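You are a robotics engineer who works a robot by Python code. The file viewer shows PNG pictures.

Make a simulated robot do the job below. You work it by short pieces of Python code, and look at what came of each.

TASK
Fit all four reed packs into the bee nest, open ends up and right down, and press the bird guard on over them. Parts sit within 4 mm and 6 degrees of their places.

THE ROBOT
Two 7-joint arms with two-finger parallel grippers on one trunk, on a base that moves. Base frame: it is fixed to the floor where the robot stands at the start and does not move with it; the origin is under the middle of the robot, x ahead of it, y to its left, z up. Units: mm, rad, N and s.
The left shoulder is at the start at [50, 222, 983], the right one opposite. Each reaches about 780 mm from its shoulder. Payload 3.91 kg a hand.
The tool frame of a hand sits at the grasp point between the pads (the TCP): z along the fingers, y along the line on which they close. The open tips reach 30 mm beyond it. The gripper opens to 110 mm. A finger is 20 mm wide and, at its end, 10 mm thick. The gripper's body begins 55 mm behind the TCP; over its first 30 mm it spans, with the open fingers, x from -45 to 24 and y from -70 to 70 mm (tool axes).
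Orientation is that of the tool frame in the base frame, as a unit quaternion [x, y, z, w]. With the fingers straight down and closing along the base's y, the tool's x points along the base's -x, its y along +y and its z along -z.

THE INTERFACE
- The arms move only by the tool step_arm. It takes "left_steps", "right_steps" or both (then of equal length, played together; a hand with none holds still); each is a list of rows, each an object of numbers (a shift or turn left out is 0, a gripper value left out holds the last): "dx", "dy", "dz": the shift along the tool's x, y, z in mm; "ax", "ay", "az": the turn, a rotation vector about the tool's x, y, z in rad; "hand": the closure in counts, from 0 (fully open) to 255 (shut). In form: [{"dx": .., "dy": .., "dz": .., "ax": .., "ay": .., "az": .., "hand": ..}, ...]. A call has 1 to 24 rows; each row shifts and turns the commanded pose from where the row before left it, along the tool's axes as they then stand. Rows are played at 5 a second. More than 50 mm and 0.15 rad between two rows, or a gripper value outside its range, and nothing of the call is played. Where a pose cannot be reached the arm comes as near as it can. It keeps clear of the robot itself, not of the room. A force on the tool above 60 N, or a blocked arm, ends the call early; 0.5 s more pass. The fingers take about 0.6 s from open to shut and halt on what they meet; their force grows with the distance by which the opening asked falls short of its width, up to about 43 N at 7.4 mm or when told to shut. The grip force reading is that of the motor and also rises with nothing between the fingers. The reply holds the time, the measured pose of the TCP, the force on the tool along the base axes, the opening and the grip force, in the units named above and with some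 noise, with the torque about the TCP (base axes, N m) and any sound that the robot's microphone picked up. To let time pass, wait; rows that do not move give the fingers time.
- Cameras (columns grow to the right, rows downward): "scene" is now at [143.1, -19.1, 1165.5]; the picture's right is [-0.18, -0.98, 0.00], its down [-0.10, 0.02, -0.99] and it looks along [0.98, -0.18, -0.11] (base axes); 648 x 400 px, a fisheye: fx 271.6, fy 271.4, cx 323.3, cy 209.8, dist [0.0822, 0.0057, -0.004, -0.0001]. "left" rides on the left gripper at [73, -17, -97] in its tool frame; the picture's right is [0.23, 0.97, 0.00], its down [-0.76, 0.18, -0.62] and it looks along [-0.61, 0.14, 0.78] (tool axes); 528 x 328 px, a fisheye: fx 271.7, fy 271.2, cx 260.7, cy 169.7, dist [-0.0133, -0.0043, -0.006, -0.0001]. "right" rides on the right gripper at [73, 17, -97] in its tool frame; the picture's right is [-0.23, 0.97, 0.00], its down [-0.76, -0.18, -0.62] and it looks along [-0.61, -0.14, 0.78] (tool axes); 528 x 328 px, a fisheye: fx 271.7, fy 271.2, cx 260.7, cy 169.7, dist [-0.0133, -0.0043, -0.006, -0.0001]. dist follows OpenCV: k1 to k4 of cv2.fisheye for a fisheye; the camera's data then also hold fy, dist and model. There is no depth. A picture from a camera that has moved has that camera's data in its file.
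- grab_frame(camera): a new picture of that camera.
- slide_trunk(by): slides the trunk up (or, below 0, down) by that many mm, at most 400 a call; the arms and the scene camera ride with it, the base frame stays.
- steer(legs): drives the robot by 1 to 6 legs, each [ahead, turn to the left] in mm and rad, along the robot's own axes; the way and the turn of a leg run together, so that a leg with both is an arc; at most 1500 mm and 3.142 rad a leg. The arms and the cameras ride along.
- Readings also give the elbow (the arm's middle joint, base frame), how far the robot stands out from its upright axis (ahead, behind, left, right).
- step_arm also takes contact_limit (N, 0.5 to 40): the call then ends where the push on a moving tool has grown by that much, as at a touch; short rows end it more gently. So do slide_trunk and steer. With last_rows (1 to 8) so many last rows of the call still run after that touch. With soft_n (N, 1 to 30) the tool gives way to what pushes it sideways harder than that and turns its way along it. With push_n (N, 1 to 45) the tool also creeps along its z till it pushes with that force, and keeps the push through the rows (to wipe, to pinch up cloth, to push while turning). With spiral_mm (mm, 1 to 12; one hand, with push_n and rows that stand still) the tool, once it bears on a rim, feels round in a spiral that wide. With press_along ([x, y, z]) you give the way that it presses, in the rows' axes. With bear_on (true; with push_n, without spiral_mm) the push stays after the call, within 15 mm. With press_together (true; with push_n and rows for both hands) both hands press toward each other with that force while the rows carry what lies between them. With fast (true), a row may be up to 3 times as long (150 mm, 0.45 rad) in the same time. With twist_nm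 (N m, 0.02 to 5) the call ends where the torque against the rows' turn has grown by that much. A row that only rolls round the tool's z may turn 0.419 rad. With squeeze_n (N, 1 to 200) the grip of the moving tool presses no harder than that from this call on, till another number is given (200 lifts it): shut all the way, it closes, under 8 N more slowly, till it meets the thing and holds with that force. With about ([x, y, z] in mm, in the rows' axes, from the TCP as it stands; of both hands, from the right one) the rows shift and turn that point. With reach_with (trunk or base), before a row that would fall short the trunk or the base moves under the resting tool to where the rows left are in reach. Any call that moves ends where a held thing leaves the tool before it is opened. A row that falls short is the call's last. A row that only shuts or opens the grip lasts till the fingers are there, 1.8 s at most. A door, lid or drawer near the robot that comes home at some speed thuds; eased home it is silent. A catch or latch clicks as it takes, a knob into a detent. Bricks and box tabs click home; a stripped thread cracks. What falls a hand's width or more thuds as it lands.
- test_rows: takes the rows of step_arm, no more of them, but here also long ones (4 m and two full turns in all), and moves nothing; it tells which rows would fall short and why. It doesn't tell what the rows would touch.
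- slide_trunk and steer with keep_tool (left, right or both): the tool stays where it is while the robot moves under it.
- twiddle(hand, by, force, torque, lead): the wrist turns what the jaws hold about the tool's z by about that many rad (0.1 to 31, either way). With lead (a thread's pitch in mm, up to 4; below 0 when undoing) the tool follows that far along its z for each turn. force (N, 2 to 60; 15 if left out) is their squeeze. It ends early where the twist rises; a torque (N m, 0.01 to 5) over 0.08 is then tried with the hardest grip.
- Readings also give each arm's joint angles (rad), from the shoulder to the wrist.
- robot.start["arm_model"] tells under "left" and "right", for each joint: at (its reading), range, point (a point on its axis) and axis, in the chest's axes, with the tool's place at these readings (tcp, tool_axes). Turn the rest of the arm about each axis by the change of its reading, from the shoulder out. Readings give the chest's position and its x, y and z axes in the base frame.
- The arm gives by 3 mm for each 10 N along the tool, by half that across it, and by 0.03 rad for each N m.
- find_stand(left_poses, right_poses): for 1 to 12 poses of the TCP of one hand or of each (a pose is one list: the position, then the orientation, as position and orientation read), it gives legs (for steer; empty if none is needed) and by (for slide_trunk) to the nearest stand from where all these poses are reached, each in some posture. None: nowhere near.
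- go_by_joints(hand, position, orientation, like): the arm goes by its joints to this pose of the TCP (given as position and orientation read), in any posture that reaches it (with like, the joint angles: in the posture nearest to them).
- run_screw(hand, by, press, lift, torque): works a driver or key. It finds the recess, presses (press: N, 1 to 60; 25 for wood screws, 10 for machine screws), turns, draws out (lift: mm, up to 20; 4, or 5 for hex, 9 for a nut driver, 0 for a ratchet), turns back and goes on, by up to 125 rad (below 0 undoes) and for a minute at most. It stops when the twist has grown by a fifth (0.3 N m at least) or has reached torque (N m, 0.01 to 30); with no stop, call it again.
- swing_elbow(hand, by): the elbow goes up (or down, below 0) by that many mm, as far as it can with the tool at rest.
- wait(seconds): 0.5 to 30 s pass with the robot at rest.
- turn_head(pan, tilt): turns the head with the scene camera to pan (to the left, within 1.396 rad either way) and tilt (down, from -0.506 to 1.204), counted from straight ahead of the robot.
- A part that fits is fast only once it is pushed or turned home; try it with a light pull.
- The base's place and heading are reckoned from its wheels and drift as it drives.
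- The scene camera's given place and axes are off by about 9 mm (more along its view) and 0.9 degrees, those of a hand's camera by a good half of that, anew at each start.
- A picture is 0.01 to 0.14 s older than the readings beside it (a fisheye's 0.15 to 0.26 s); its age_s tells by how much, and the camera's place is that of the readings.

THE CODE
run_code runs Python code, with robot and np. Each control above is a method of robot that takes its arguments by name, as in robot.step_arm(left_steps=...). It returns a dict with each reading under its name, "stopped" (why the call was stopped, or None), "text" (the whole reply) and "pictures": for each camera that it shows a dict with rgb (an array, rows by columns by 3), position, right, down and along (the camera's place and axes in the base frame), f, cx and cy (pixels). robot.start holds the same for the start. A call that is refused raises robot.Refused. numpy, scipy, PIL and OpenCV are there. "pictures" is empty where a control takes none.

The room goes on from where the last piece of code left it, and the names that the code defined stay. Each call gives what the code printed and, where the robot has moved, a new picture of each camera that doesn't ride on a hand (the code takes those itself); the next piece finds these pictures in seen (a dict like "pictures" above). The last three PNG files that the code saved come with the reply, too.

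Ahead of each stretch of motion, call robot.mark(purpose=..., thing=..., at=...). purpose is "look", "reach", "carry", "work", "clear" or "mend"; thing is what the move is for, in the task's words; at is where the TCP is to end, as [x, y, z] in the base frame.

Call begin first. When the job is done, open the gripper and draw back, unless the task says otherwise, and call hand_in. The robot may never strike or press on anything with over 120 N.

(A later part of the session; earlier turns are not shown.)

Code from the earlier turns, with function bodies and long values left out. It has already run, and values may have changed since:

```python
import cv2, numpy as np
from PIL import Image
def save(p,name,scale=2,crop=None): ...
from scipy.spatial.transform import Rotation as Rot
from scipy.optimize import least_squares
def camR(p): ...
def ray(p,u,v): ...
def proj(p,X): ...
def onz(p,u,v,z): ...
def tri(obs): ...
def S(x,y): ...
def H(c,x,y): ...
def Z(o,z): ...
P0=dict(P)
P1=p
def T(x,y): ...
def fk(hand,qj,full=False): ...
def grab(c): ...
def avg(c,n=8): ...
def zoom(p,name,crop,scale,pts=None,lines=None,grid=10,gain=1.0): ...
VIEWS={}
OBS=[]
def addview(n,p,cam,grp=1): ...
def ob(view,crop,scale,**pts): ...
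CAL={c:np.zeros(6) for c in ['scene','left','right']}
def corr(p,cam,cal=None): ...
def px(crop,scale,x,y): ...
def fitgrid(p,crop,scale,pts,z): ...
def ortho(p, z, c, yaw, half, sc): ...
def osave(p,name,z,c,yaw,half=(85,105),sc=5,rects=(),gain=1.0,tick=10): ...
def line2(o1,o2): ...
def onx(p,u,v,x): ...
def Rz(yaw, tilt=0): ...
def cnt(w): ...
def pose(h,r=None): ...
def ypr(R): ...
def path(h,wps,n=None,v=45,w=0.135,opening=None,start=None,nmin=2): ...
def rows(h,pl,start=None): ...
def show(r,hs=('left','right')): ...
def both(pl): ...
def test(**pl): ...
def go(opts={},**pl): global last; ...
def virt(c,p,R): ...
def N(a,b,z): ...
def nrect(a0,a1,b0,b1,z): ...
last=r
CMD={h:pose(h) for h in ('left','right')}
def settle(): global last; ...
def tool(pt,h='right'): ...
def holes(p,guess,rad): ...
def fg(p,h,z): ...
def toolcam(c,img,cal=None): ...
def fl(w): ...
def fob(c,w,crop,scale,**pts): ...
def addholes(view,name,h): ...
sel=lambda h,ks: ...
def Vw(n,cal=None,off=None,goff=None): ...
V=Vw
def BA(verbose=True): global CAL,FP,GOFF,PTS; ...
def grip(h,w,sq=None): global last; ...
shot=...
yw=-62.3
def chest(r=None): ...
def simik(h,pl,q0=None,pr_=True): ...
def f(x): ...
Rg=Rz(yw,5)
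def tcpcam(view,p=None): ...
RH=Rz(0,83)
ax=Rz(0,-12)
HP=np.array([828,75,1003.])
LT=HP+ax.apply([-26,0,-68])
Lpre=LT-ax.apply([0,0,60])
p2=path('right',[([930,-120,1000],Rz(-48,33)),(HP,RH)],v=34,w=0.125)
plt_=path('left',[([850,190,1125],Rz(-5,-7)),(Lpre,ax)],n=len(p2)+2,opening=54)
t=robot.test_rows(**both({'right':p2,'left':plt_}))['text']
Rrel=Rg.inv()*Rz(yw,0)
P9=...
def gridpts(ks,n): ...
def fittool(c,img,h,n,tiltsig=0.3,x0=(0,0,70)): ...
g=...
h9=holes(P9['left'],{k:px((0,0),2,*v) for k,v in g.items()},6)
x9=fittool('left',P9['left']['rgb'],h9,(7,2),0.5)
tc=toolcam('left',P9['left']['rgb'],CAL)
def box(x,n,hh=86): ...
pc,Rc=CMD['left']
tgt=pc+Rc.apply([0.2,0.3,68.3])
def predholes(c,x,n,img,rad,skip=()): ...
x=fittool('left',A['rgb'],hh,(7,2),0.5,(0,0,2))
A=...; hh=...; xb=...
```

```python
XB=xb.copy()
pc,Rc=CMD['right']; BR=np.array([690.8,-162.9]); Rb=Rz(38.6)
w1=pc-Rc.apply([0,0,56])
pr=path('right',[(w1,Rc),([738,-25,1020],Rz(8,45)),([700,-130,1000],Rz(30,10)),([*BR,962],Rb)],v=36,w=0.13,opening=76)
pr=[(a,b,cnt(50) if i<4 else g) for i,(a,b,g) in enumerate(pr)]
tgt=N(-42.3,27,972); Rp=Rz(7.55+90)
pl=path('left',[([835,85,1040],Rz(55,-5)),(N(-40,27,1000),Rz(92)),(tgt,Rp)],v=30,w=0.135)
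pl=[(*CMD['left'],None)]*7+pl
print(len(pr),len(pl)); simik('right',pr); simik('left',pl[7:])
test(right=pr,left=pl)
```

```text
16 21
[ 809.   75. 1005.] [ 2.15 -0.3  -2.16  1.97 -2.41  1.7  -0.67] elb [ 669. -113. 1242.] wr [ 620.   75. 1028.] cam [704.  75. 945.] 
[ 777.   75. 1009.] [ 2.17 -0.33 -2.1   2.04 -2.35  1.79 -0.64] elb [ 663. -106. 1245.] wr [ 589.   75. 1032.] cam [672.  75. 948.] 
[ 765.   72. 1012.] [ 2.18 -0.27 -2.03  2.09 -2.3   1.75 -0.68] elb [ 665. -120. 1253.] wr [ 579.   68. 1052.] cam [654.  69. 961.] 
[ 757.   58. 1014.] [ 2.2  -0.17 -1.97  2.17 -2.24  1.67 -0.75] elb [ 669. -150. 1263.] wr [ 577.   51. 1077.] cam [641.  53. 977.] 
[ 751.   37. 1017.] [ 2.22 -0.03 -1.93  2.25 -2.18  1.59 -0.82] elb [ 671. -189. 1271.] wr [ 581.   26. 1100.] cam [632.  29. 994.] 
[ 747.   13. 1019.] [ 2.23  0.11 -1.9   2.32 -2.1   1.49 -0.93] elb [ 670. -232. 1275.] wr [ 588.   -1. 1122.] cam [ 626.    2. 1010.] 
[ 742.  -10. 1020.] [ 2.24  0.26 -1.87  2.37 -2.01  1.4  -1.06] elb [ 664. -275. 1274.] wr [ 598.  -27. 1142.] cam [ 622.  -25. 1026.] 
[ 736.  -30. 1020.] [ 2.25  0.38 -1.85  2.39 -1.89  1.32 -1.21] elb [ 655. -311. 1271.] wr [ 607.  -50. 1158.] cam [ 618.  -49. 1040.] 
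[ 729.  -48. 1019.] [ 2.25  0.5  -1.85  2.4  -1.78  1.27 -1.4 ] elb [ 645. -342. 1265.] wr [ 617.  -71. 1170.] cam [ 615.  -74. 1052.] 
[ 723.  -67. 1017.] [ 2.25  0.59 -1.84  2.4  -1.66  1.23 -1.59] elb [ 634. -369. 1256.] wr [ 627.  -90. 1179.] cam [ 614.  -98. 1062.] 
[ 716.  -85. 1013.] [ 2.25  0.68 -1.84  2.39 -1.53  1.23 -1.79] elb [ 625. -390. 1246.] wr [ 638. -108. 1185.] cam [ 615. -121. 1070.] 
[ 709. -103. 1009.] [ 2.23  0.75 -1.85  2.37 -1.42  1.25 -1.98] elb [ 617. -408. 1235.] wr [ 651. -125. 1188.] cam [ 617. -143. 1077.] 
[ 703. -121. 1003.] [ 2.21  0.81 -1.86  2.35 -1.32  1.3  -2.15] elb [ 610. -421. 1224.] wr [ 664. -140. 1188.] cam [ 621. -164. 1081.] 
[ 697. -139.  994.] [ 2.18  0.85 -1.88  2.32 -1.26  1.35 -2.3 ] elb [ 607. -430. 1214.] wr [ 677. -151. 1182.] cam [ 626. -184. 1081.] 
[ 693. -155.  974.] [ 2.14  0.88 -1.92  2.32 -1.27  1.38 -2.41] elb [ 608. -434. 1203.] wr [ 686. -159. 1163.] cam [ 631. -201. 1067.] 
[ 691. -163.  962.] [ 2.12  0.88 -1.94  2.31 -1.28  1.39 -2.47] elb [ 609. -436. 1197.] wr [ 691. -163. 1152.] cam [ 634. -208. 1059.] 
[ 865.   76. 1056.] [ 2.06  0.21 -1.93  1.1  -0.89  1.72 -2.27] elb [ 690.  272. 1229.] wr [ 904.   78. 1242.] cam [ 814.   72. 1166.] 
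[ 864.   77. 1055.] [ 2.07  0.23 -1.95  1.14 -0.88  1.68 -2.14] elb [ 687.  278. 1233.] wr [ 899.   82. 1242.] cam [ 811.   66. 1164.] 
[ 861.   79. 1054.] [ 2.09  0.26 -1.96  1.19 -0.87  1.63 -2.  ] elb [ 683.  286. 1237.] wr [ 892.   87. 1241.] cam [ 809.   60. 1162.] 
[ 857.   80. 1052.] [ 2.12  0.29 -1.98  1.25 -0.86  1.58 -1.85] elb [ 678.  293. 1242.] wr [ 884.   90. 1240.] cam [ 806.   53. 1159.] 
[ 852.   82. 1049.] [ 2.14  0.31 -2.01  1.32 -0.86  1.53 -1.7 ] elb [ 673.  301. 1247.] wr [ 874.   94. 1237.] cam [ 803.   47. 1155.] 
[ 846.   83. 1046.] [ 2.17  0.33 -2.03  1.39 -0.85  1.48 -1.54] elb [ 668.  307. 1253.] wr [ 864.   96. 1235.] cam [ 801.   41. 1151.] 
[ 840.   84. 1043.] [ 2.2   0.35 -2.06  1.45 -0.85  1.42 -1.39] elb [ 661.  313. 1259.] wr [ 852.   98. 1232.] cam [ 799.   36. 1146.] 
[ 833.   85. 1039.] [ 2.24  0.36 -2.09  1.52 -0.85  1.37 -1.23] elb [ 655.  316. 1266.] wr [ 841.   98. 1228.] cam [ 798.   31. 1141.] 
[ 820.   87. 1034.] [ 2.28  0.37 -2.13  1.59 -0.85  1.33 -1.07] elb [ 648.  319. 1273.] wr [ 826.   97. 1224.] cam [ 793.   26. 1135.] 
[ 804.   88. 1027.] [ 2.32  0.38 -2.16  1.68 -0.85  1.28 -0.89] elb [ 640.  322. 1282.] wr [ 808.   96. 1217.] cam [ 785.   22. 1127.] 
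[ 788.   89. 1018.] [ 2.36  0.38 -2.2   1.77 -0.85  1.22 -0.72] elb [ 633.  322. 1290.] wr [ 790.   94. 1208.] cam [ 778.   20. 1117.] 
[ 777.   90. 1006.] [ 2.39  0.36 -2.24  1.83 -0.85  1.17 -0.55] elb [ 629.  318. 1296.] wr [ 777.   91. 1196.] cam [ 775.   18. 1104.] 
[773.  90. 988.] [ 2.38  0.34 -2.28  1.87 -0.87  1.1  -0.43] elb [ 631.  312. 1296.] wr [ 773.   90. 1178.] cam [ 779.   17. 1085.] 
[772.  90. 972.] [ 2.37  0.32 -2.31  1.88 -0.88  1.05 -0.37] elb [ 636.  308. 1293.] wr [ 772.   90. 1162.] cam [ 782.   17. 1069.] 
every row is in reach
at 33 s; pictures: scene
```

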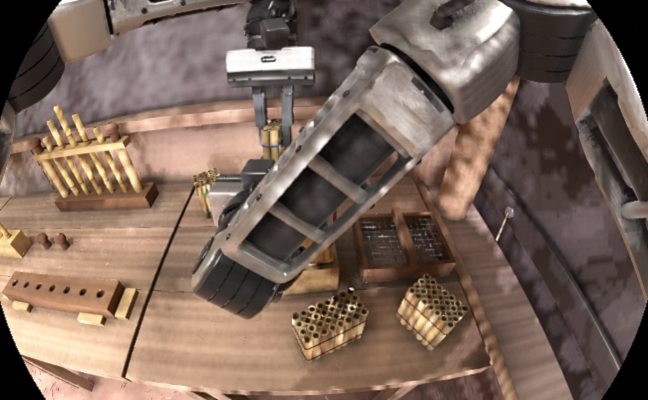

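```python
def ikfix(h,p,R,q0,j,val):
    cp,cR=chest()
    def f(q):
        a,b=fk(h,q); return np.r_[(p-(cp+cR@a))/300,Rot.from_matrix(R.as_matrix()@(cR@b).T).as_rotvec(),q[j]-val]
    s=least_squares(f,q0); return s.x,np.round(cp+cR@fk(h,s.x,True)[2][3])
qb=simik('right',pr,pr_=False); HB=np.array([*BR,965.])
for v in (-2.0,-2.1,-2.2,-2.3,-2.4,-2.5):
    print(*ikfix('right',HB,Rb,qb,2,v))
qh,_=ikfix('right',HB,Rb,qb,2,-2.25)
print('then'); simik('right',path('right',[([*BR,888],Rb)],start=(HB,Rb))+path('right',[([*BR,980],Rb),(N(10,20,995),Rz(10)),(N(12,48,975),Rz(7.55))],start=(np.r_[BR,888.],Rb)),qh)
q0=simik('right',pr[:2]+[(w1,Rc,None)],pr_=False); cp,cR=chest()
for t in np.linspace(0,1,9):
    a,b,pts=fk('right',q0+(qh-q0)*t,True); print(np.round(cp+a),'tip',np.round(cp+a+b@[0,0,30]),'cam',np.round(cp+a+b@[73,10,-97]),'elb',np.round(cp+pts[3]),'wr',np.round(cp+pts[5]))
```

```text
[ 2.18  0.87 -2.    2.31 -1.25  1.36 -2.48] [ 605. -433. 1209.]
[ 2.27  0.84 -2.1   2.31 -1.22  1.3  -2.51] [ 600. -428. 1226.]
[ 2.36  0.8  -2.2   2.31 -1.18  1.23 -2.54] [ 595. -420. 1245.]
[ 2.45  0.75 -2.3   2.31 -1.13  1.15 -2.57] [ 588. -409. 1265.]
[ 2.53  0.68 -2.4   2.31 -1.07  1.07 -2.62] [ 580. -396. 1286.]
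[ 2.61  0.6  -2.5   2.31 -0.99  0.97 -2.68] [ 572. -377. 1308.]
then
[ 691. -163.  946.] [ 2.36  0.76 -2.28  2.32 -1.22  1.14 -2.52] elb [ 600. -412. 1249.] wr [ 691. -163. 1136.] cam [ 634. -208. 1043.] 
[ 691. -163.  907.] [ 2.27  0.73 -2.35  2.33 -1.35  1.05 -2.46] elb [ 618. -405. 1237.] wr [ 691. -163. 1097.] cam [ 634. -208. 1004.] 
[ 691. -163.  888.] [ 2.22  0.7  -2.38  2.33 -1.42  1.   -2.43] elb [ 627. -400. 1230.] wr [ 691. -163. 1078.] cam [ 634. -208.  985.] 
[ 691. -163.  909.] [ 2.28  0.73 -2.35  2.33 -1.34  1.05 -2.46] elb [ 617. -405. 1238.] wr [ 691. -163. 1099.] cam [ 634. -208. 1006.] 
[ 691. -163.  949.] [ 2.37  0.76 -2.28  2.32 -1.2   1.14 -2.53] elb [ 598. -412. 1252.] wr [ 691. -163. 1139.] cam [ 634. -208. 1046.] 
[ 691. -163.  978.] [ 2.43  0.78 -2.24  2.3  -1.11  1.22 -2.57] elb [ 586. -416. 1260.] wr [ 691. -163. 1168.] cam [ 634. -208. 1075.] 
[ 694. -159.  983.] [ 2.44  0.76 -2.23  2.28 -1.09  1.22 -2.53] elb [ 587. -411. 1264.] wr [ 694. -159. 1173.] cam [ 635. -202. 1080.] 
[ 707. -142.  986.] [ 2.42  0.68 -2.21  2.21 -1.06  1.2  -2.47] elb [ 600. -393. 1271.] wr [ 707. -142. 1176.] cam [ 645. -181. 1083.] 
[ 726. -114.  989.] [ 2.38  0.56 -2.18  2.1  -1.02  1.18 -2.42] elb [ 619. -363. 1278.] wr [ 726. -114. 1179.] cam [ 663. -149. 1086.] 
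[750. -79. 991.] [ 2.33  0.43 -2.14  1.96 -0.98  1.18 -2.37] elb [ 640. -327. 1280.] wr [ 750.  -79. 1181.] cam [ 684. -110. 1088.] 
[775. -39. 993.] [ 2.27  0.29 -2.12  1.79 -0.93  1.2  -2.33] elb [ 659. -286. 1277.] wr [ 775.  -39. 1183.] cam [ 707.  -66. 1090.] 
[797.   2. 994.] [ 2.22  0.15 -2.1   1.6  -0.89  1.23 -2.3 ] elb [ 673. -244. 1269.] wr [ 797.    2. 1184.] cam [ 728.  -21. 1091.] 
[815.  42. 995.] [ 2.17  0.01 -2.08  1.4  -0.86  1.27 -2.27] elb [ 681. -203. 1258.] wr [ 815.   42. 1185.] cam [ 744.   23. 1092.] 
[824.  78. 995.] [ 2.13 -0.11 -2.07  1.23 -0.83  1.31 -2.24] elb [ 683. -167. 1246.] wr [ 824.   78. 1185.] cam [ 752.   63. 1092.] 
[824. 105. 987.] [ 2.1  -0.2  -2.08  1.12 -0.82  1.32 -2.19] elb [ 683. -140. 1234.] wr [ 824.  105. 1177.] cam [ 752.   94. 1084.] 
[823. 118. 975.] [ 2.07 -0.25 -2.09  1.08 -0.82  1.31 -2.17] elb [ 683. -128. 1226.] wr [ 823.  118. 1165.] cam [ 751.  108. 1072.] 
[ 773.   72. 1010.] tip [ 803.   72. 1006.] cam [668.  83. 949.] elb [ 662. -107. 1245.] wr [ 584.   73. 1033.]
[ 795.   18. 1006.] tip [824.  13. 998.] cam [683.  30. 960.] elb [ 668. -146. 1259.] wr [ 614.   50. 1054.]
[ 804.  -34. 1000.] tip [830. -43. 988.] cam [686. -18. 974.] elb [ 669. -187. 1270.] wr [ 639.   23. 1075.]
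[800. -81. 992.] tip [823. -93. 976.] cam [680. -61. 991.] elb [ 666. -228. 1278.] wr [ 659.   -6. 1094.]
[ 787. -119.  982.] tip [ 805. -132.  962.] cam [ 670.  -98. 1009.] elb [ 657. -269. 1282.] wr [ 674.  -37. 1111.]
[ 766. -147.  973.] tip [ 779. -159.  949.] cam [ 658. -129. 1027.] elb [ 645. -309. 1282.] wr [ 684.  -69. 1126.]
[ 741. -163.  966.] tip [ 749. -173.  939.] cam [ 647. -157. 1043.] elb [ 629. -348. 1277.] wr [ 690. -102. 1139.]
[ 715. -169.  963.] tip [ 718. -174.  934.] cam [ 636. -182. 1055.] elb [ 610. -384. 1268.] wr [ 691. -134. 1148.]
[ 689. -165.  965.] tip [ 689. -165.  935.] cam [ 626. -203. 1062.] elb [ 588. -417. 1255.] wr [ 689. -165. 1155.]
at 33 s; pictures: none, as the robot has not moved
```

```python
s0=corr(P0['scene'],'scene'); s1=corr(P1,'scene')
def wallwarp(p,y0,xs,zs):
    Xg,Zg=np.meshgrid(xs,zs); W=np.stack([Xg,y0+0.068*(Xg-600),Zg],-1); uv=proj(p,W).astype(np.float32)
    return cv2.remap(p['rgb'],uv[...,0],uv[...,1],cv2.INTER_LINEAR)
xs=np.arange(620,1000,2.); zs=np.arange(1200,960,-2.)
def hp(im):
    g=cv2.cvtColor(im,cv2.COLOR_RGB2GRAY).astype(np.float32); g=np.log(g+10); return cv2.GaussianBlur(g,(0,0),1.5)-cv2.GaussianBlur(g,(0,0),10)
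for nm,a,b in [('s0-2s',s0,V('2s')),('2s-3s',V('2s'),V('3s')),('s1-2s',s1,V('2s'))]:
    sc=[(round(float(np.corrcoef(hp(wallwarp(a,y,xs,zs)).ravel(),hp(wallwarp(b,y,xs,zs)).ravel())[0,1]),2),y) for y in range(-600,-420,5)]
    print(nm,sorted(sc)[::-1][:6])
xs=np.arange(500,1100,1.); zs=np.arange(1250,750,-1.)
ims=[wallwarp(p,-485,xs,zs) for p in (s0,V('2s'),V('3s'),V('7r'))]
Image.fromarray((255*(np.vstack([np.hstack(ims[:2]),np.hstack(ims[2:])])/255.)**.7).astype(np.uint8)).save('w.png')
```

```text
s0-2s [(0.05, -425), (0.04, -430), (0.03, -490), (0.03, -495), (0.03, -500), (0.03, -505)]
2s-3s [(0.04, -425), (0.04, -430), (0.03, -435), (0.03, -440), (0.03, -445), (0.03, -450)]
s1-2s [(0.04, -530), (0.04, -535), (0.04, -540), (0.04, -545), (0.03, -525), (0.03, -550)]
at 33 s; pictures: w.png
```

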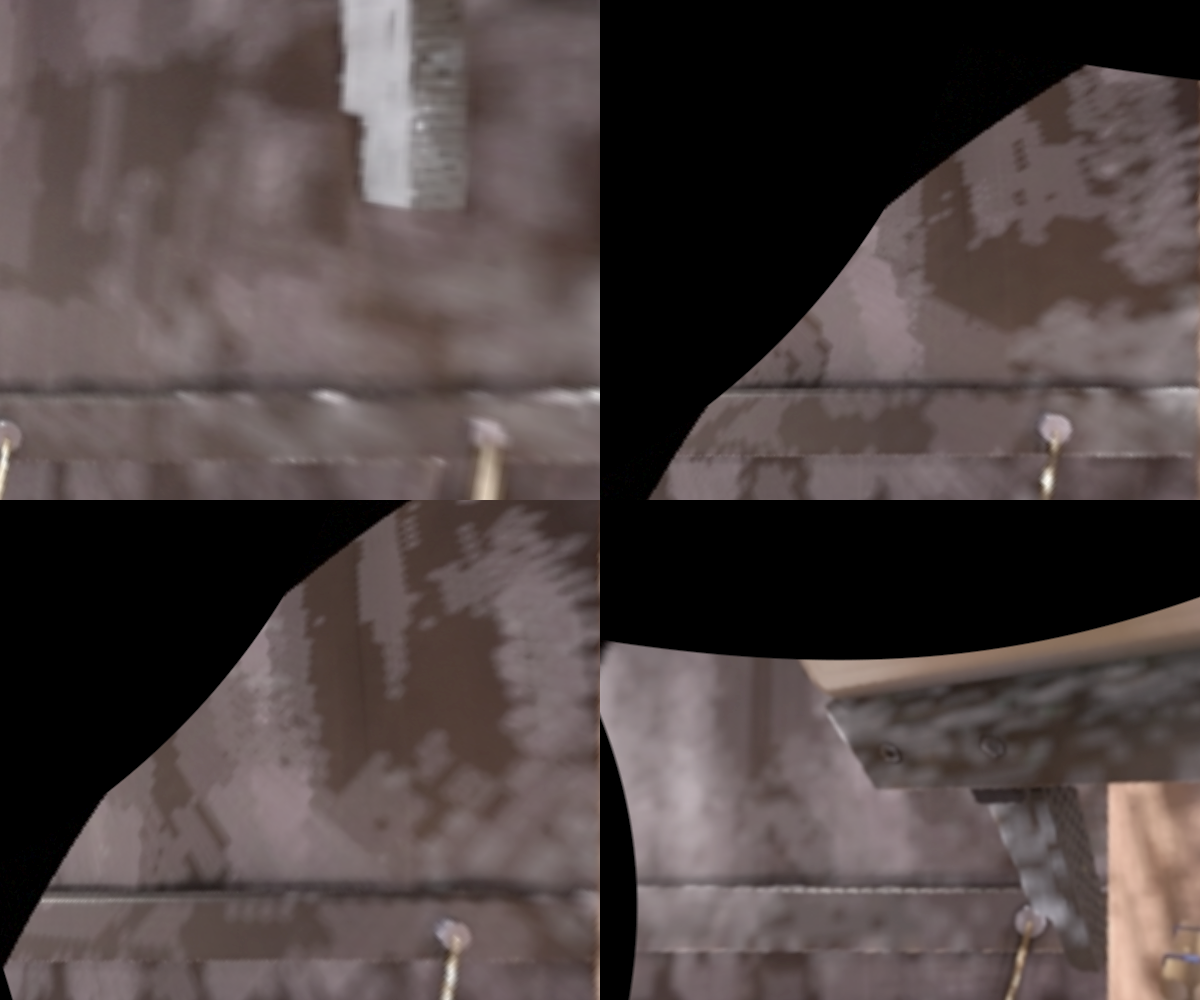

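```python
for tl in (-15,-20):
    Rb=Rz(38.6,tl); Gb=np.r_[BR,884.5-25]-Rb.apply([0,0,30]); HB=Gb-Rb.apply([0,0,70])
    Rq=Rz(7.55,tl); Gq=N(12,48,873)-Rq.apply([0,0,30])
    pr=path('right',[(w1,Rc),([785,-20,1010],Rz(8,45)),([750,-115,985],Rz(28,0)),(HB,Rb)],v=36,w=0.13,opening=76)
    print('tilt',tl,len(pr),HB,Gb,Gq); qb=simik('right',pr,pr_=False); cp,cR=chest(); print(qb,np.round(cp+fk('right',qb,True)[2][3]))
    for v in (-2.1,-2.25,-2.4): print(*ikfix('right',HB,Rb,qb,2,v))
    qh,_=ikfix('right',HB,Rb,qb,2,-2.3)
    seq=[(Gb,Rb,None),(Gb+[0,0,95],Rb,None)]+path('right',[(Gq+[0,0,100],Rq)],start=(Gb+[0,0,95],Rb))[1::2]+[(Gq+[0,0,100],Rq,None),(Gq,Rq,None)]
    simik('right',seq,qh)
```

```text
tilt -15 17 [ 711.03 -146.75  956.09] [ 696.87 -158.06  888.48] [830.89 118.68 901.98]
[ 2.1   0.62 -2.03  2.05 -1.09  1.49 -2.56] [ 650. -379. 1217.]
[ 2.16  0.6  -2.1   2.05 -1.05  1.44 -2.59] [ 649. -371. 1232.]
[ 2.29  0.52 -2.25  2.05 -0.96  1.33 -2.66] [ 639. -353. 1263.]
[ 2.41  0.42 -2.4   2.05 -0.85  1.21 -2.76] [ 627. -327. 1294.]
[ 697. -158.  888.] [ 2.21  0.48 -2.41  2.12 -1.09  1.11 -2.61] elb [ 656. -342. 1248.] wr [ 735. -127. 1072.] cam [ 661. -186. 1001.] 
[ 697. -158.  983.] [ 2.42  0.55 -2.29  2.1  -0.88  1.35 -2.7 ] elb [ 614. -361. 1285.] wr [ 735. -127. 1167.] cam [ 661. -186. 1096.] 
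[ 724. -102.  987.] [ 2.34  0.37 -2.23  1.9  -0.78  1.34 -2.61] elb [ 642. -310. 1287.] wr [ 766.  -76. 1171.] cam [ 686. -126. 1100.] 
[764. -20. 993.] [ 2.24  0.11 -2.17  1.56 -0.67  1.39 -2.5 ] elb [ 671. -234. 1273.] wr [ 809.   -0. 1176.] cam [ 722.  -37. 1105.] 
[804.  63. 998.] [ 2.12 -0.16 -2.16  1.1  -0.58  1.52 -2.42] elb [ 684. -154. 1239.] wr [ 851.   74. 1182.] cam [ 760.   52. 1111.] 
[ 831.  119. 1002.] [ 1.96 -0.42 -2.18  0.57 -0.56  1.71 -2.42] elb [ 679.  -82. 1188.] wr [ 880.  125. 1186.] cam [ 786.  113. 1115.] [2]
[ 831.  119. 1002.] [ 1.96 -0.42 -2.18  0.57 -0.56  1.71 -2.42] elb [ 679.  -82. 1188.] wr [ 880.  125. 1186.] cam [ 786.  113. 1115.] [2]
[831. 119. 902.] [ 1.8  -0.41 -2.26  0.66 -0.62  1.5  -2.41] elb [ 692.  -85. 1147.] wr [ 880.  125. 1086.] cam [ 786.  113. 1015.] [2]
tilt -20 18 [ 717.53 -141.56  953.47] [ 698.82 -156.5   887.69] [833.36 119.01 901.19]
[ 2.07  0.55 -2.04  1.96 -1.04  1.55 -2.59] [ 663. -360. 1216.]
[ 2.12  0.53 -2.1   1.96 -1.01  1.5  -2.61] [ 663. -352. 1229.]
[ 2.24  0.45 -2.25  1.96 -0.91  1.39 -2.69] [ 653. -333. 1259.]
[ 2.36  0.35 -2.4   1.96 -0.79  1.28 -2.8 ] [ 641. -307. 1289.]
[ 699. -156.  888.] [ 2.18  0.42 -2.4   2.05 -1.02  1.18 -2.65] elb [ 666. -327. 1245.] wr [ 750. -116. 1066.] cam [ 671. -179. 1004.] 
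[ 699. -156.  983.] [ 2.39  0.49 -2.29  2.03 -0.84  1.41 -2.73] elb [ 625. -345. 1285.] wr [ 750. -116. 1161.] cam [ 671. -179. 1099.] 
[ 726. -101.  986.] [ 2.31  0.32 -2.24  1.83 -0.74  1.41 -2.64] elb [ 651. -296. 1282.] wr [ 781.  -66. 1165.] cam [ 696. -120. 1103.] 
[766. -19. 992.] [ 2.2   0.07 -2.19  1.47 -0.62  1.48 -2.54] elb [ 677. -222. 1264.] wr [ 826.    7. 1171.] cam [ 734.  -33. 1108.] 
[806.  63. 997.] [ 2.06 -0.2  -2.18  0.97 -0.54  1.62 -2.47] elb [ 688. -141. 1224.] wr [ 869.   79. 1176.] cam [ 772.   55. 1114.] 
[ 833.  119. 1001.] [ 1.81 -0.56 -2.25  0.17 -0.55  1.94 -2.53] elb [ 669.  -47. 1143.] wr [ 896.  127. 1180.] cam [ 798.  114. 1117.] [2]
[ 833.  119. 1001.] [ 1.81 -0.56 -2.25  0.17 -0.55  1.94 -2.53] elb [ 669.  -47. 1143.] wr [ 896.  127. 1180.] cam [ 798.  114. 1117.] [2]
[833. 119. 901.] [ 1.68 -0.5  -2.3   0.38 -0.59  1.69 -2.5 ] elb [ 683.  -62. 1114.] wr [ 898.  128. 1080.] cam [ 798.  114. 1017.] [2]
at 33 s; pictures: none, as the robot has not moved
```

```python
tl=-14; Rb=Rz(38.6,tl); Gb=np.r_[BR,884.5-25]-Rb.apply([0,0,30]); HB=Gb-Rb.apply([0,0,70])
Rq=Rz(7.55,tl); Gq=N(12,48,873)-Rq.apply([0,0,30])
pr=path('right',[(w1,Rc),([790,-20,1010],Rz(8,45)),([760,-105,990],Rz(26,2))],v=36,w=0.13,opening=76)
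pr=[(a,b,cnt(50) if i<4 else g) for i,(a,b,g) in enumerate(pr)]
chain=pr[::2]+[(HB,Rb,None),(Gb,Rb,None),(Gb+[0,0,105],Rb,None),(Gq+[0,0,95],Rq,None),(Gq,Rq,None)]
test(right=chain)
pr=path('right',[(w1,Rc),([790,-20,1010],Rz(8,45)),([755,-112,988],Rz(27,0)),(HB+[8,7,8],Rb)],v=36,w=0.13,opening=76)
pr=[(a,b,cnt(50) if i<4 else g) for i,(a,b,g) in enumerate(pr)]
simik('right',pr)
print(len(pr),len(pl)); t=robot.test_rows(**both({'right':pr,'left':pl}))['text']; print(t)
```

```text
right hand would fall short: row 12, 13 (row 12: the arm would meet the other arm; short by 150.0 mm and 0.262 rad; the last pose is in reach with the trunk moved by 100.0 mm; with reach_with the robot looks for a place from which the rows are in reach)
[ 806.   75. 1006.] [ 2.15 -0.3  -2.16  1.97 -2.4   1.71 -0.66] elb [ 668. -113. 1242.] wr [ 618.   75. 1029.] cam [701.  75. 945.] 
[ 774.   75. 1010.] [ 2.17 -0.33 -2.09  2.05 -2.35  1.8  -0.64] elb [ 663. -105. 1245.] wr [ 585.   75. 1033.] cam [669.  75. 949.] 
[ 774.   71. 1010.] [ 2.18 -0.25 -2.05  2.08 -2.31  1.71 -0.7 ] elb [ 667. -126. 1253.] wr [ 588.   67. 1052.] cam [663.  68. 960.] 
[ 777.   55. 1010.] [ 2.19 -0.13 -2.02  2.14 -2.27  1.6  -0.78] elb [ 672. -161. 1262.] wr [ 599.   47. 1076.] cam [661.  49. 975.] 
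[ 782.   33. 1010.] [ 2.21  0.01 -2.    2.19 -2.22  1.47 -0.88] elb [ 674. -204. 1269.] wr [ 614.   21. 1098.] cam [663.  24. 990.] 
[ 787.    9. 1010.] [ 2.22  0.16 -2.    2.23 -2.15  1.35 -1.02] elb [ 671. -248. 1272.] wr [ 632.   -6. 1118.] cam [ 666.   -4. 1005.] 
[ 790.  -13. 1010.] [ 2.24  0.29 -1.99  2.23 -2.04  1.23 -1.18] elb [ 663. -286. 1271.] wr [ 650.  -31. 1137.] cam [ 670.  -29. 1021.] 
[ 790.  -29. 1010.] [ 2.25  0.39 -1.99  2.22 -1.89  1.15 -1.38] elb [ 655. -313. 1269.] wr [ 667.  -49. 1153.] cam [ 673.  -49. 1035.] 
[ 787.  -45. 1008.] [ 2.26  0.46 -1.99  2.19 -1.74  1.12 -1.59] elb [ 649. -333. 1266.] wr [ 683.  -64. 1166.] cam [ 675.  -69. 1048.] 
[ 783.  -59. 1006.] [ 2.25  0.51 -1.99  2.15 -1.58  1.12 -1.79] elb [ 645. -348. 1260.] wr [ 698.  -77. 1175.] cam [ 677.  -87. 1059.] 
[ 777.  -73. 1002.] [ 2.23  0.56 -1.98  2.11 -1.45  1.16 -1.97] elb [ 643. -359. 1253.] wr [ 713.  -89. 1180.] cam [ 680. -104. 1068.] 
[771. -87. 998.] [ 2.21  0.58 -1.97  2.07 -1.33  1.21 -2.13] elb [ 643. -367. 1246.] wr [ 728.  -98. 1183.] cam [ 683. -119. 1075.] 
[ 763. -100.  993.] [ 2.18  0.6  -1.97  2.03 -1.23  1.28 -2.26] elb [ 644. -372. 1239.] wr [ 742. -106. 1182.] cam [ 686. -133. 1081.] 
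[ 754. -113.  988.] [ 2.16  0.61 -1.98  1.99 -1.14  1.36 -2.38] elb [ 647. -374. 1232.] wr [ 755. -112. 1178.] cam [ 690. -146. 1085.] 
[ 742. -125.  980.] [ 2.14  0.61 -1.99  1.99 -1.11  1.42 -2.47] elb [ 649. -374. 1228.] wr [ 758. -113. 1168.] cam [ 689. -158. 1084.] 
[ 726. -136.  970.] [ 2.12  0.61 -2.    2.01 -1.09  1.47 -2.54] elb [ 652. -374. 1223.] wr [ 756. -113. 1156.] cam [ 684. -166. 1079.] 
[ 718. -141.  965.] [ 2.11  0.61 -2.01  2.02 -1.08  1.5  -2.57] elb [ 654. -373. 1221.] wr [ 754. -112. 1149.] cam [ 681. -170. 1076.] 
17 21
every row is in reach
at 33 s; pictures: scene
```

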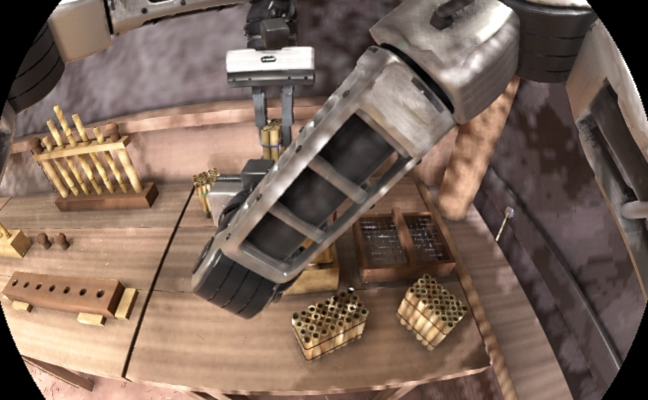

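```python
robot.mark(purpose='clear',thing='thin reed pack',at=w1.round(1).tolist())
grip('right',50)
assert 20<last['left_opening']<24
go(right=pr[:7])
robot.mark(purpose='carry',thing='thin reed pack',at=tgt.round(1).tolist())
if not last['stopped']:
    go(right=pr[7:],left=pl[7:]); show(settle())
    PA=shot('A')
    save(PA['right'],'r.png',2); save(PA['left'],'l.png',2); save(PA['scene'],'s.png',2)
```

```text
right [ 825.1   74.8 1005. ] (-1.95, array([56.83, -0.07])) err [-2.9 -0.2  2. ] [ 0.24  0.29 -0.1 ] F [-0.2, -0.1, -0.1] T [-0.01, 0.0, 0.01] open 50.3 0.1 elbow [673.1, -118.3, 1241.9] q [ 2.14 -0.28 -2.19  1.92 -2.43  1.65 -0.69]
t 34.1 stopped None chest [378.0, 2.4, 1097.9] out [583.0, 293.0, 335.0, 293.0] {}
right [ 789.4  -15.4 1012.5] (7.41, array([41.88,  5.7 ])) err [-0.31 -2.4   2.5 ] [0.3  0.4  0.19] F [0.6, -0.2, 0.1] T [0.01, -0.02, 0.0] open 76.0 0.1 elbow [660.2, -289.3, 1274.6] q [ 2.24  0.31 -1.99  2.24 -2.04  1.22 -1.2 ]
t 36.0 stopped None chest [378.0, 2.7, 1097.9] out [583.0, 293.0, 335.0, 363.0] {}
right [ 720.1 -139.1  966.1] (38.71, array([-10.76,  -8.48])) err [2.39 1.71 1.57] [ 0.19 -0.06  0.08] F [0.2, 0.9, 0.7] T [0.02, 0.02, 0.02] open 76.0 0.1 elbow [657.2, -371.9, 1220.3] q [ 2.09  0.6  -2.    2.01 -1.09  1.5  -2.57]
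left [771.6  89.3 974.2] (97.38, array([-0.15, -0.17])) err [-0.52 -0.41  2.2 ] [-0.17  0.15 -0.17] F [0.4, 1.1, 0.2] T [0.02, 0.0, 0.02] open 22.5 43.2 elbow [643.8, 317.8, 1280.3] q [ 2.3   0.38 -2.23  1.88 -0.96  1.11 -0.32]
t 39.3 stopped None chest [377.0, 0.9, 1099.6] out [454.0, 293.0, 384.0, 444.0] {}
left [771.6  89.5 974. ] (97.38, array([-0.15, -0.17])) err [-0.52 -0.21  2.  ] [-0.17  0.15 -0.17] F [0.6, -0.5, -0.3] T [0.01, -0.01, -0.01] open 22.5 43.0 elbow [643.8, 317.8, 1280.3] q [ 2.3   0.38 -2.23  1.88 -0.96  1.11 -0.32]
right [ 720.1 -139.1  966. ] (38.7, array([-10.83,  -8.62])) err [2.39 1.71 1.47] [0.04 0.01 0.09] F [1.1, -0.3, 0.5] T [-0.01, 0.03, 0.0] open 76.0 0.0 elbow [657.2, -371.9, 1220.3] q [ 2.09  0.6  -2.    2.01 -1.09  1.5  -2.57]
t 39.8 stopped None chest [377.1, 1.0, 1099.6] out [454.0, 293.0, 384.0, 444.0] {}
at 40 s; pictures: scene, r.png, l.png, s.png
```

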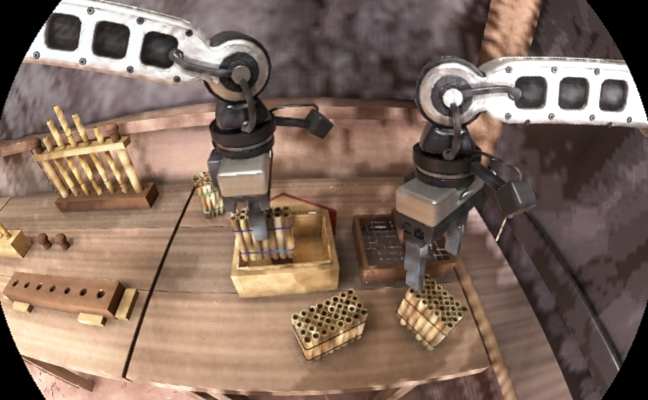

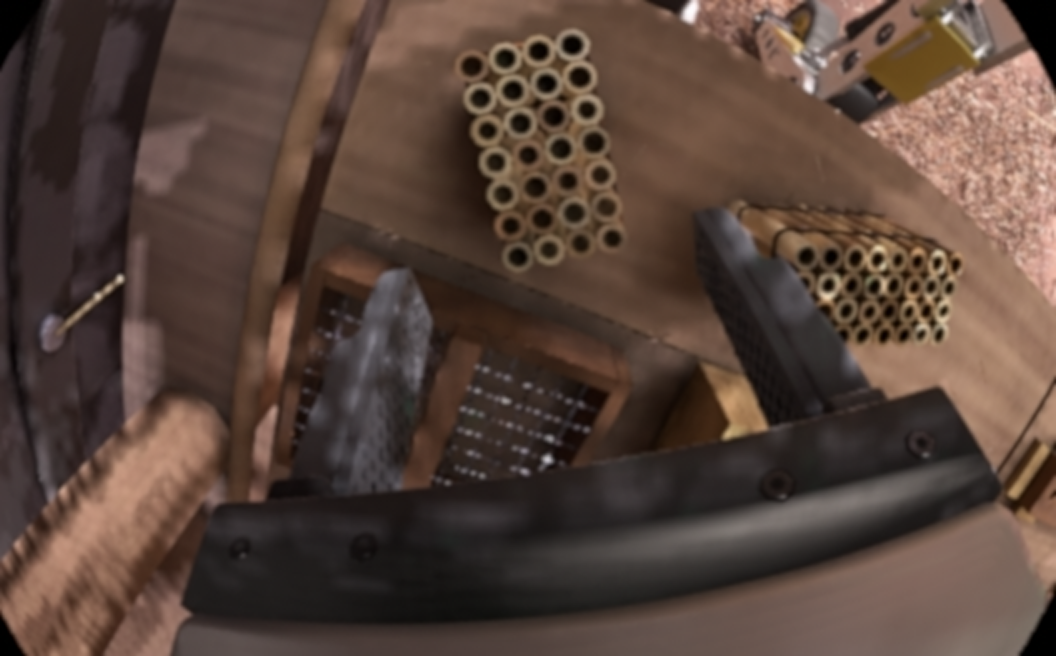

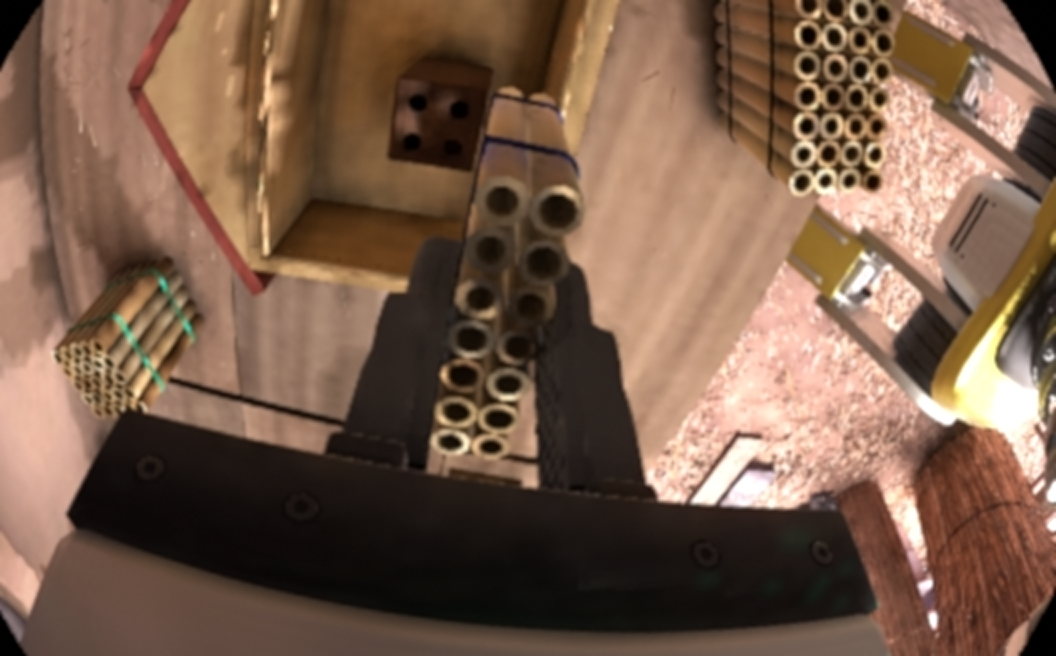

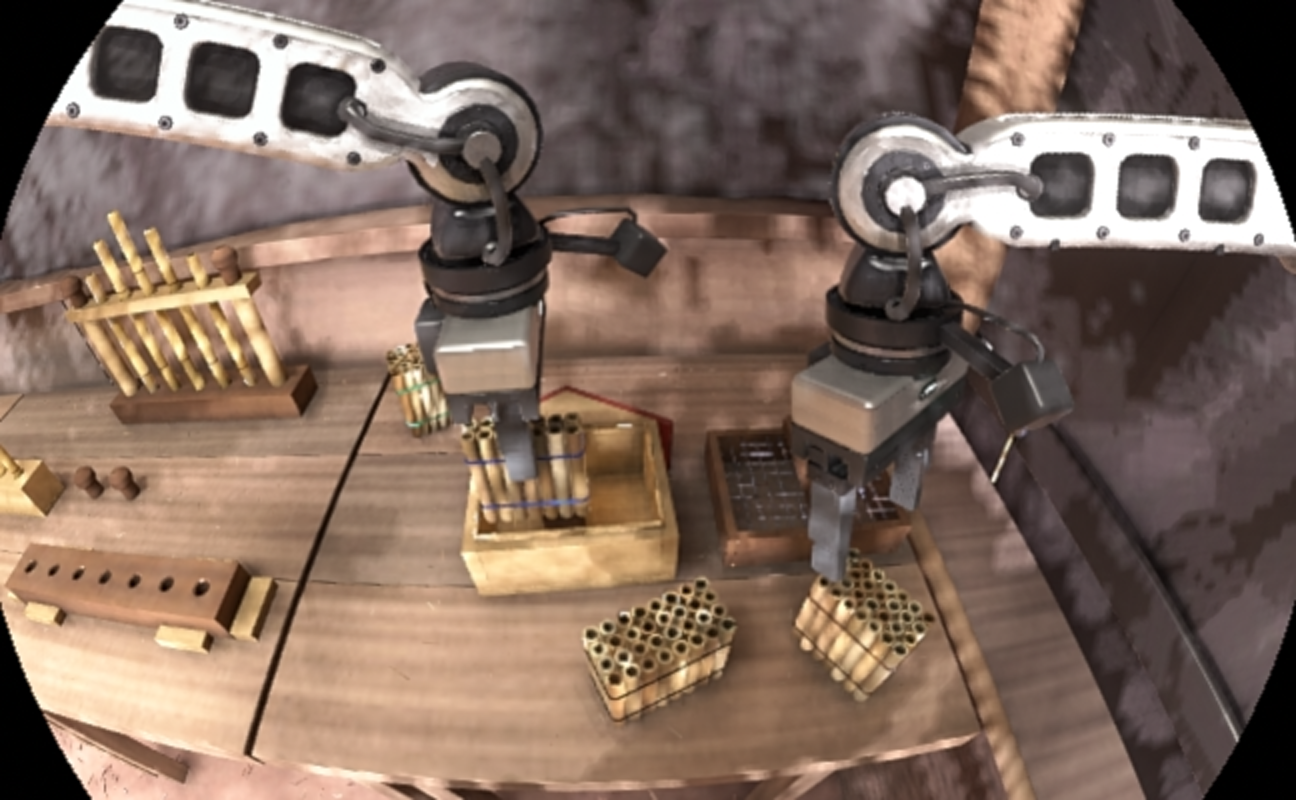

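```python
def nestlines(zl=870):
    return [nrect(-54.5,54.5,-72.5,72.5,zl),nrect(-30,6,-12,24,864.6),nrect(-66.5,66.5,-84.5,84.5,864.5),nrect(-54.5,54.5,-72.5,72.5,806)]
zoom(V('Al'),'l.png',(110,0,330,160),5,gain=1.4,grid=20)
zoom(V('Al'),'l2.png',(110,0,330,160),5,gain=1.4,grid=20,lines=nestlines(),pts=[PTS[k] for k in ('hFL','hFR','hNL','hNR','apex')])
zoom(V('As'),'s.png',(220,190,350,305),8,lines=nestlines()[:1],gain=1.1)
A=PA['left']; hh=predholes('left',XB,(7,2),A['rgb'],4.2); xb=fittool('left',A['rgb'],hh,(7,2),0.5,(0,0,2))
```

```text
in tool [-0.57  0.24  2.62] [ 0.06 -0.53  0.04] rms px 0.6906443067991704
at 40 s; pictures: l.png, l2.png, s.png
```

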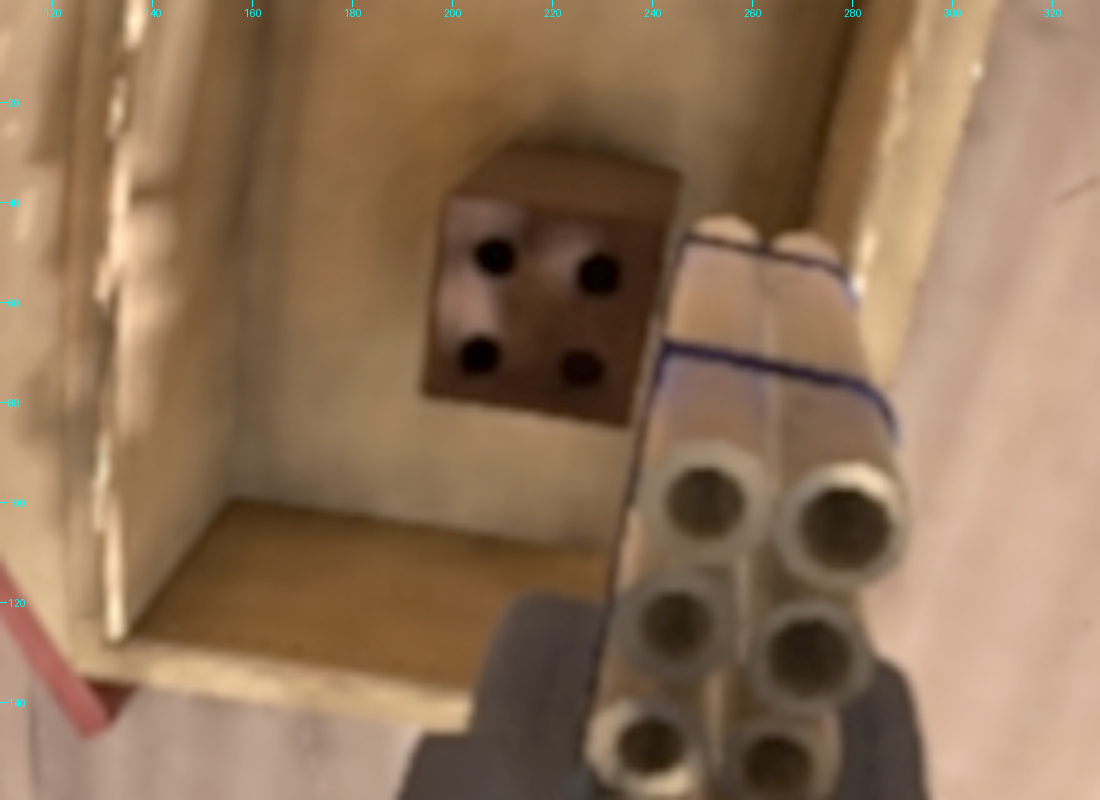

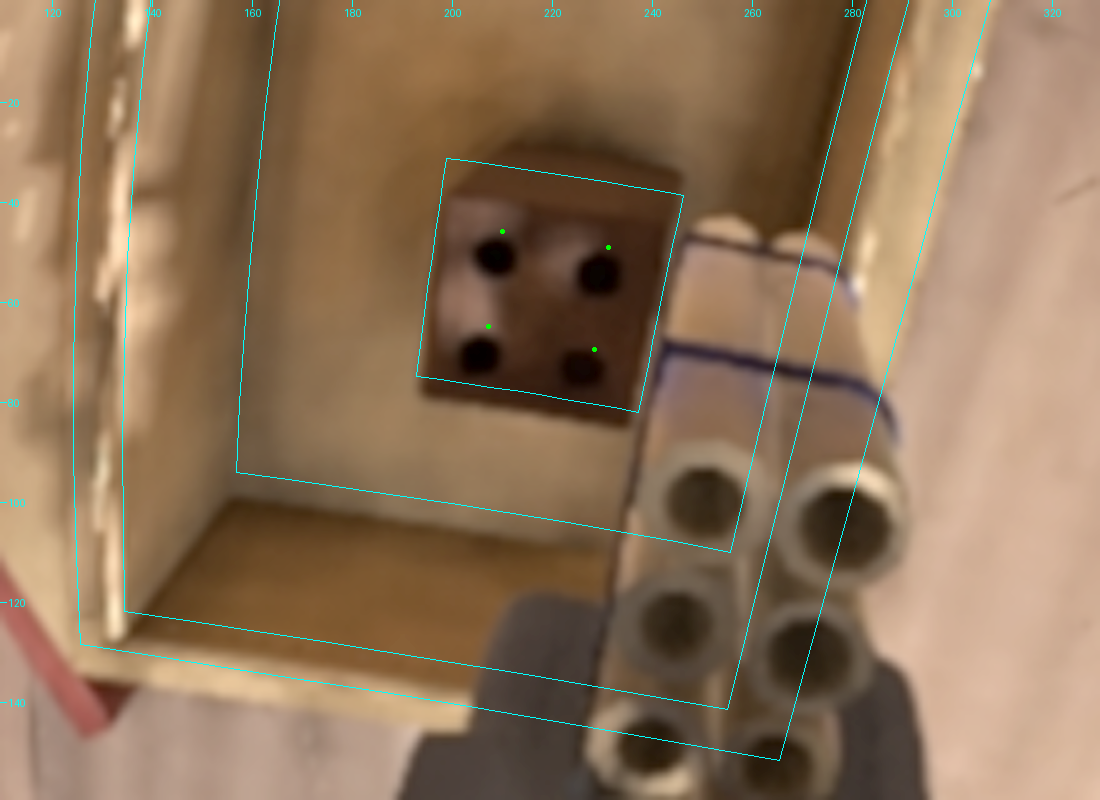

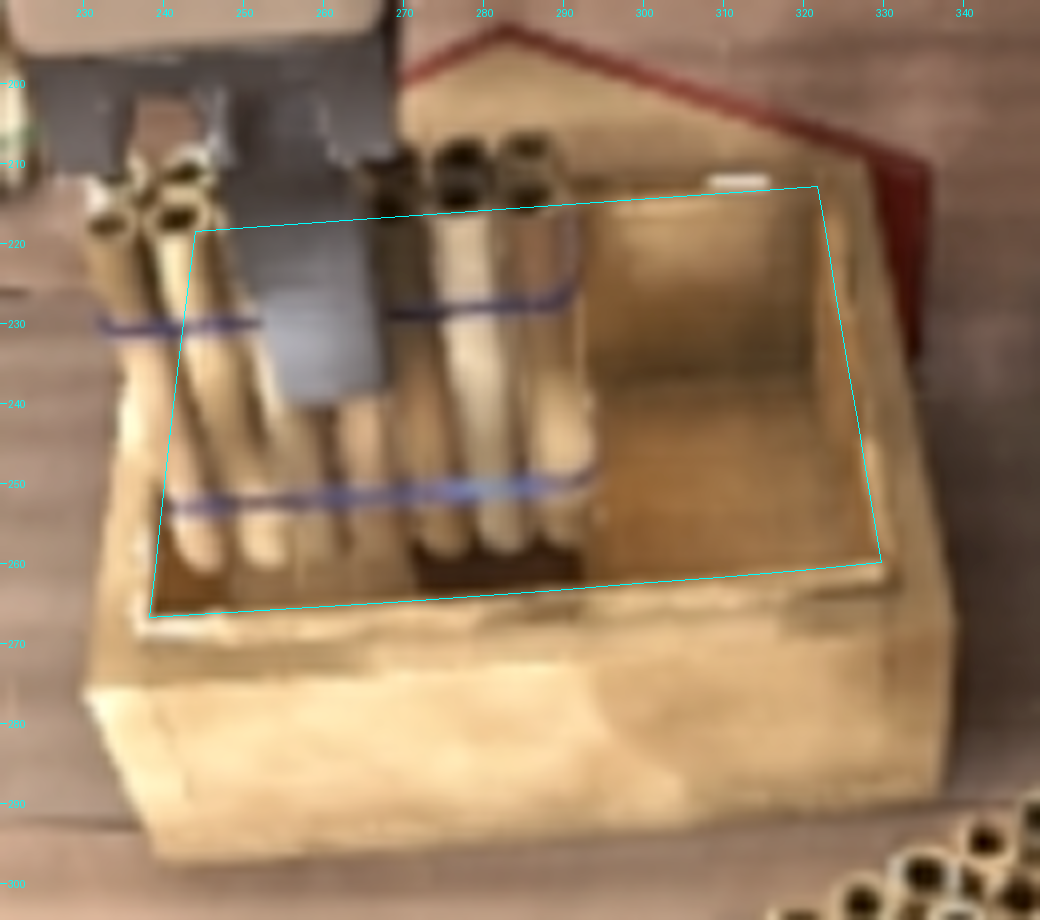

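```python
def obh(view,rad,crop,scale,**pts):
    h=holes(VIEWS[view]['p'],{k:px(crop,scale,*v) for k,v in pts.items()},rad)
    for k,(u,v) in h.items(): OBS.append((view,k,u,v))
obh('Al',6,(110,0),5,hFR=(495,257),hNR=(599,273),hFL=(479,355),hNL=(581,369))
ob('Al',(110,0),5,iFL=(128,640),fFL=(231,497),roofL=(88,740),pFL=(420,393),pNL=(628,428),pFR=(447,192))
ob('Al',(0,0),2,apex=(130,88))
ob('2r',(300,0),7,fFL=(750,465),pFR=(508,405),pFL=(632,378)); ob('2s',(200,135),7,fFL=(265,428),pFL=(425,353),pFR=(590,343),pNL=(416,460)); ob('2l',(115,20),7,pFL=(570,440),pFR=(413,432)); ob('4l',(0,10),6,pFL=(472,527),pNL=(425,375))
obh('Al',5,(0,0),2,bk70=(801,181),bk73=(873,181),bk30=(806,66),bk43=(879,97))
obh('Ar',6,(0,0),2,br60=(470,65),br63=(572,44),br00=(516,258),br03=(611,238),br30=(495,162),br33=(594,142))
obh('Ar',4,(0,0),2,bk03=(806,256),bk43=(899,259),bk70=(941,334))
OBS[:]=[o for o in OBS if not (o[1] in('hNL',) and o[0]=='2s') and o[1] not in ('gr44','gr04')]
fob('left',53.9,(180,0),5.5,nm=(116,626),np=(679,742),fp=(620,895))
BA()
```

```text
scene [ 1.66 -3.01  1.41] [ 0.33  0.08 -0.67]
left [ 6.48 -2.38 -2.25] [ 0.52 -0.15  0.56]
right [-9.68 -0.37 -1.08] [0.26 0.24 0.27]
GOFF [1.53 0.36 0.  ] FP [ 9.51  1.24 30.1 ] cost 84.41165007904691
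2s [ 0.28 -0.05 -0.47] [-0.01  0.02  0.  ]
2l [-0.34 -0.29 -0.34] [-0.03  0.03 -0.01]
2r [ 0.24  0.39 -0.05] [ 0.03 -0.    0.01]
3s [-0.23  0.02  0.52] [ 0.   -0.03  0.  ]
4l [ 0.46  0.64 -0.01] [ 0.05 -0.02  0.01]
4r [-0.15  0.71  0.12] [0.01 0.01 0.01]
Al [-0.47 -1.39 -0.04] [-0.02  0.   -0.02]
Ar [ 0.21 -0.3   0.29] [-0.   -0.01 -0.01]
{'apex': [946.4, 87.8, 866.0], 'bk00': [705.7, -36.2, 887.9], 'bk03': [675.0, -52.9, 886.8], 'bk30': [688.8, -5.1, 886.5], 'bk43': [652.5, -11.2, 886.7], 'bk70': [666.6, 36.8, 887.0], 'bk73': [635.8, 20.5, 888.2], 'bl00': [962.2, -127.6, 886.2], 'bl01': [971.8, -122.1, 885.8], 'bl10': [967.4, -138.4, 886.1], 'bl11': [977.7, -133.2, 886.0], 'bl21': [983.1, -143.7, 884.5], 'bl30': [978.5, -159.2, 886.0], 'bl40': [984.8, -170.4, 884.4], 'bl51': [999.8, -174.6, 887.0], 'br00': [728.1, -152.1, 887.8], 'br03': [706.6, -124.6, 887.1], 'br30': [700.6, -174.1, 886.1], 'br33': [678.8, -146.7, 887.1], 'br60': [672.8, -196.2, 887.7], 'br63': [651.1, -168.9, 885.8], 'fFL': [861.6, 150.1, 810.3], 'gFL': [909.4, -58.4, 840.1], 'gFR': [921.9, -226.4, 842.1], 'gNL': [773.6, -66.7, 843.0], 'gNR': [789.0, -236.4, 841.7], 'gr00': [961.9, 226.7, 885.0], 'gr40': [936.4, 267.2, 887.1], 'hFL': [810.8, 84.1, 866.8], 'hFR': [812.9, 68.0, 866.5], 'hNL': [794.6, 82.2, 865.3], 'hNR': [796.8, 65.9, 866.8], 'iFL': [861.3, 150.0, 873.1], 'iFR': [880.5, 4.9, 872.6], 'iNL': [752.8, 135.4, 871.6], 'iNR': [772.6, -9.6, 869.7], 'nNLb': [738.3, 145.6, 800.3], 'nNLt': [738.6, 146.7, 865.1], 'nNRt': [762.0, -23.3, 867.4], 'pFL': [818.9, 93.5, 865.6], 'pFR': [823.1, 60.0, 865.9], 'pNL': [785.2, 89.6, 864.9], 'roofL': [869.4, 180.9, 864.0], 'roofR': [897.0, -21.3, 865.7]}
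2s {'iNL': [0.1, -1.2], 'pNL': [-0.2, 0.8]}
2l {'nNRt': [-0.1, -0.8], 'pFL': [-0.8, -0.4]}
2r {'iNL': [-1.0, -0.4], 'iNR': [-0.9, 0.1], 'fFL': [-0.5, -1.0], 'pFL': [1.6, -0.2]}
3s {}
4l {'nNRt': [-0.1, 1.1], 'iNR': [0.3, -0.7]}
4r {}
Al {'hNL': [0.8, 0.1], 'iFL': [-1.4, 0.1]}
Ar {}
fing [[0.1, 0.0], [0.2, -0.4], [-0.7, -0.3], [-0.1, 0.5], [0.5, 0.2], [-0.4, 0.3], [-0.0, -0.1], [0.3, 0.4], [-0.7, -0.5], [-0.0, 0.4], [-0.5, -0.5], [0.3, -0.8], [0.2, 0.4], [-0.5, 1.8], [-0.3, 0.3], [0.6, -0.4]]
at 40 s; pictures: none, as the robot has not moved
```

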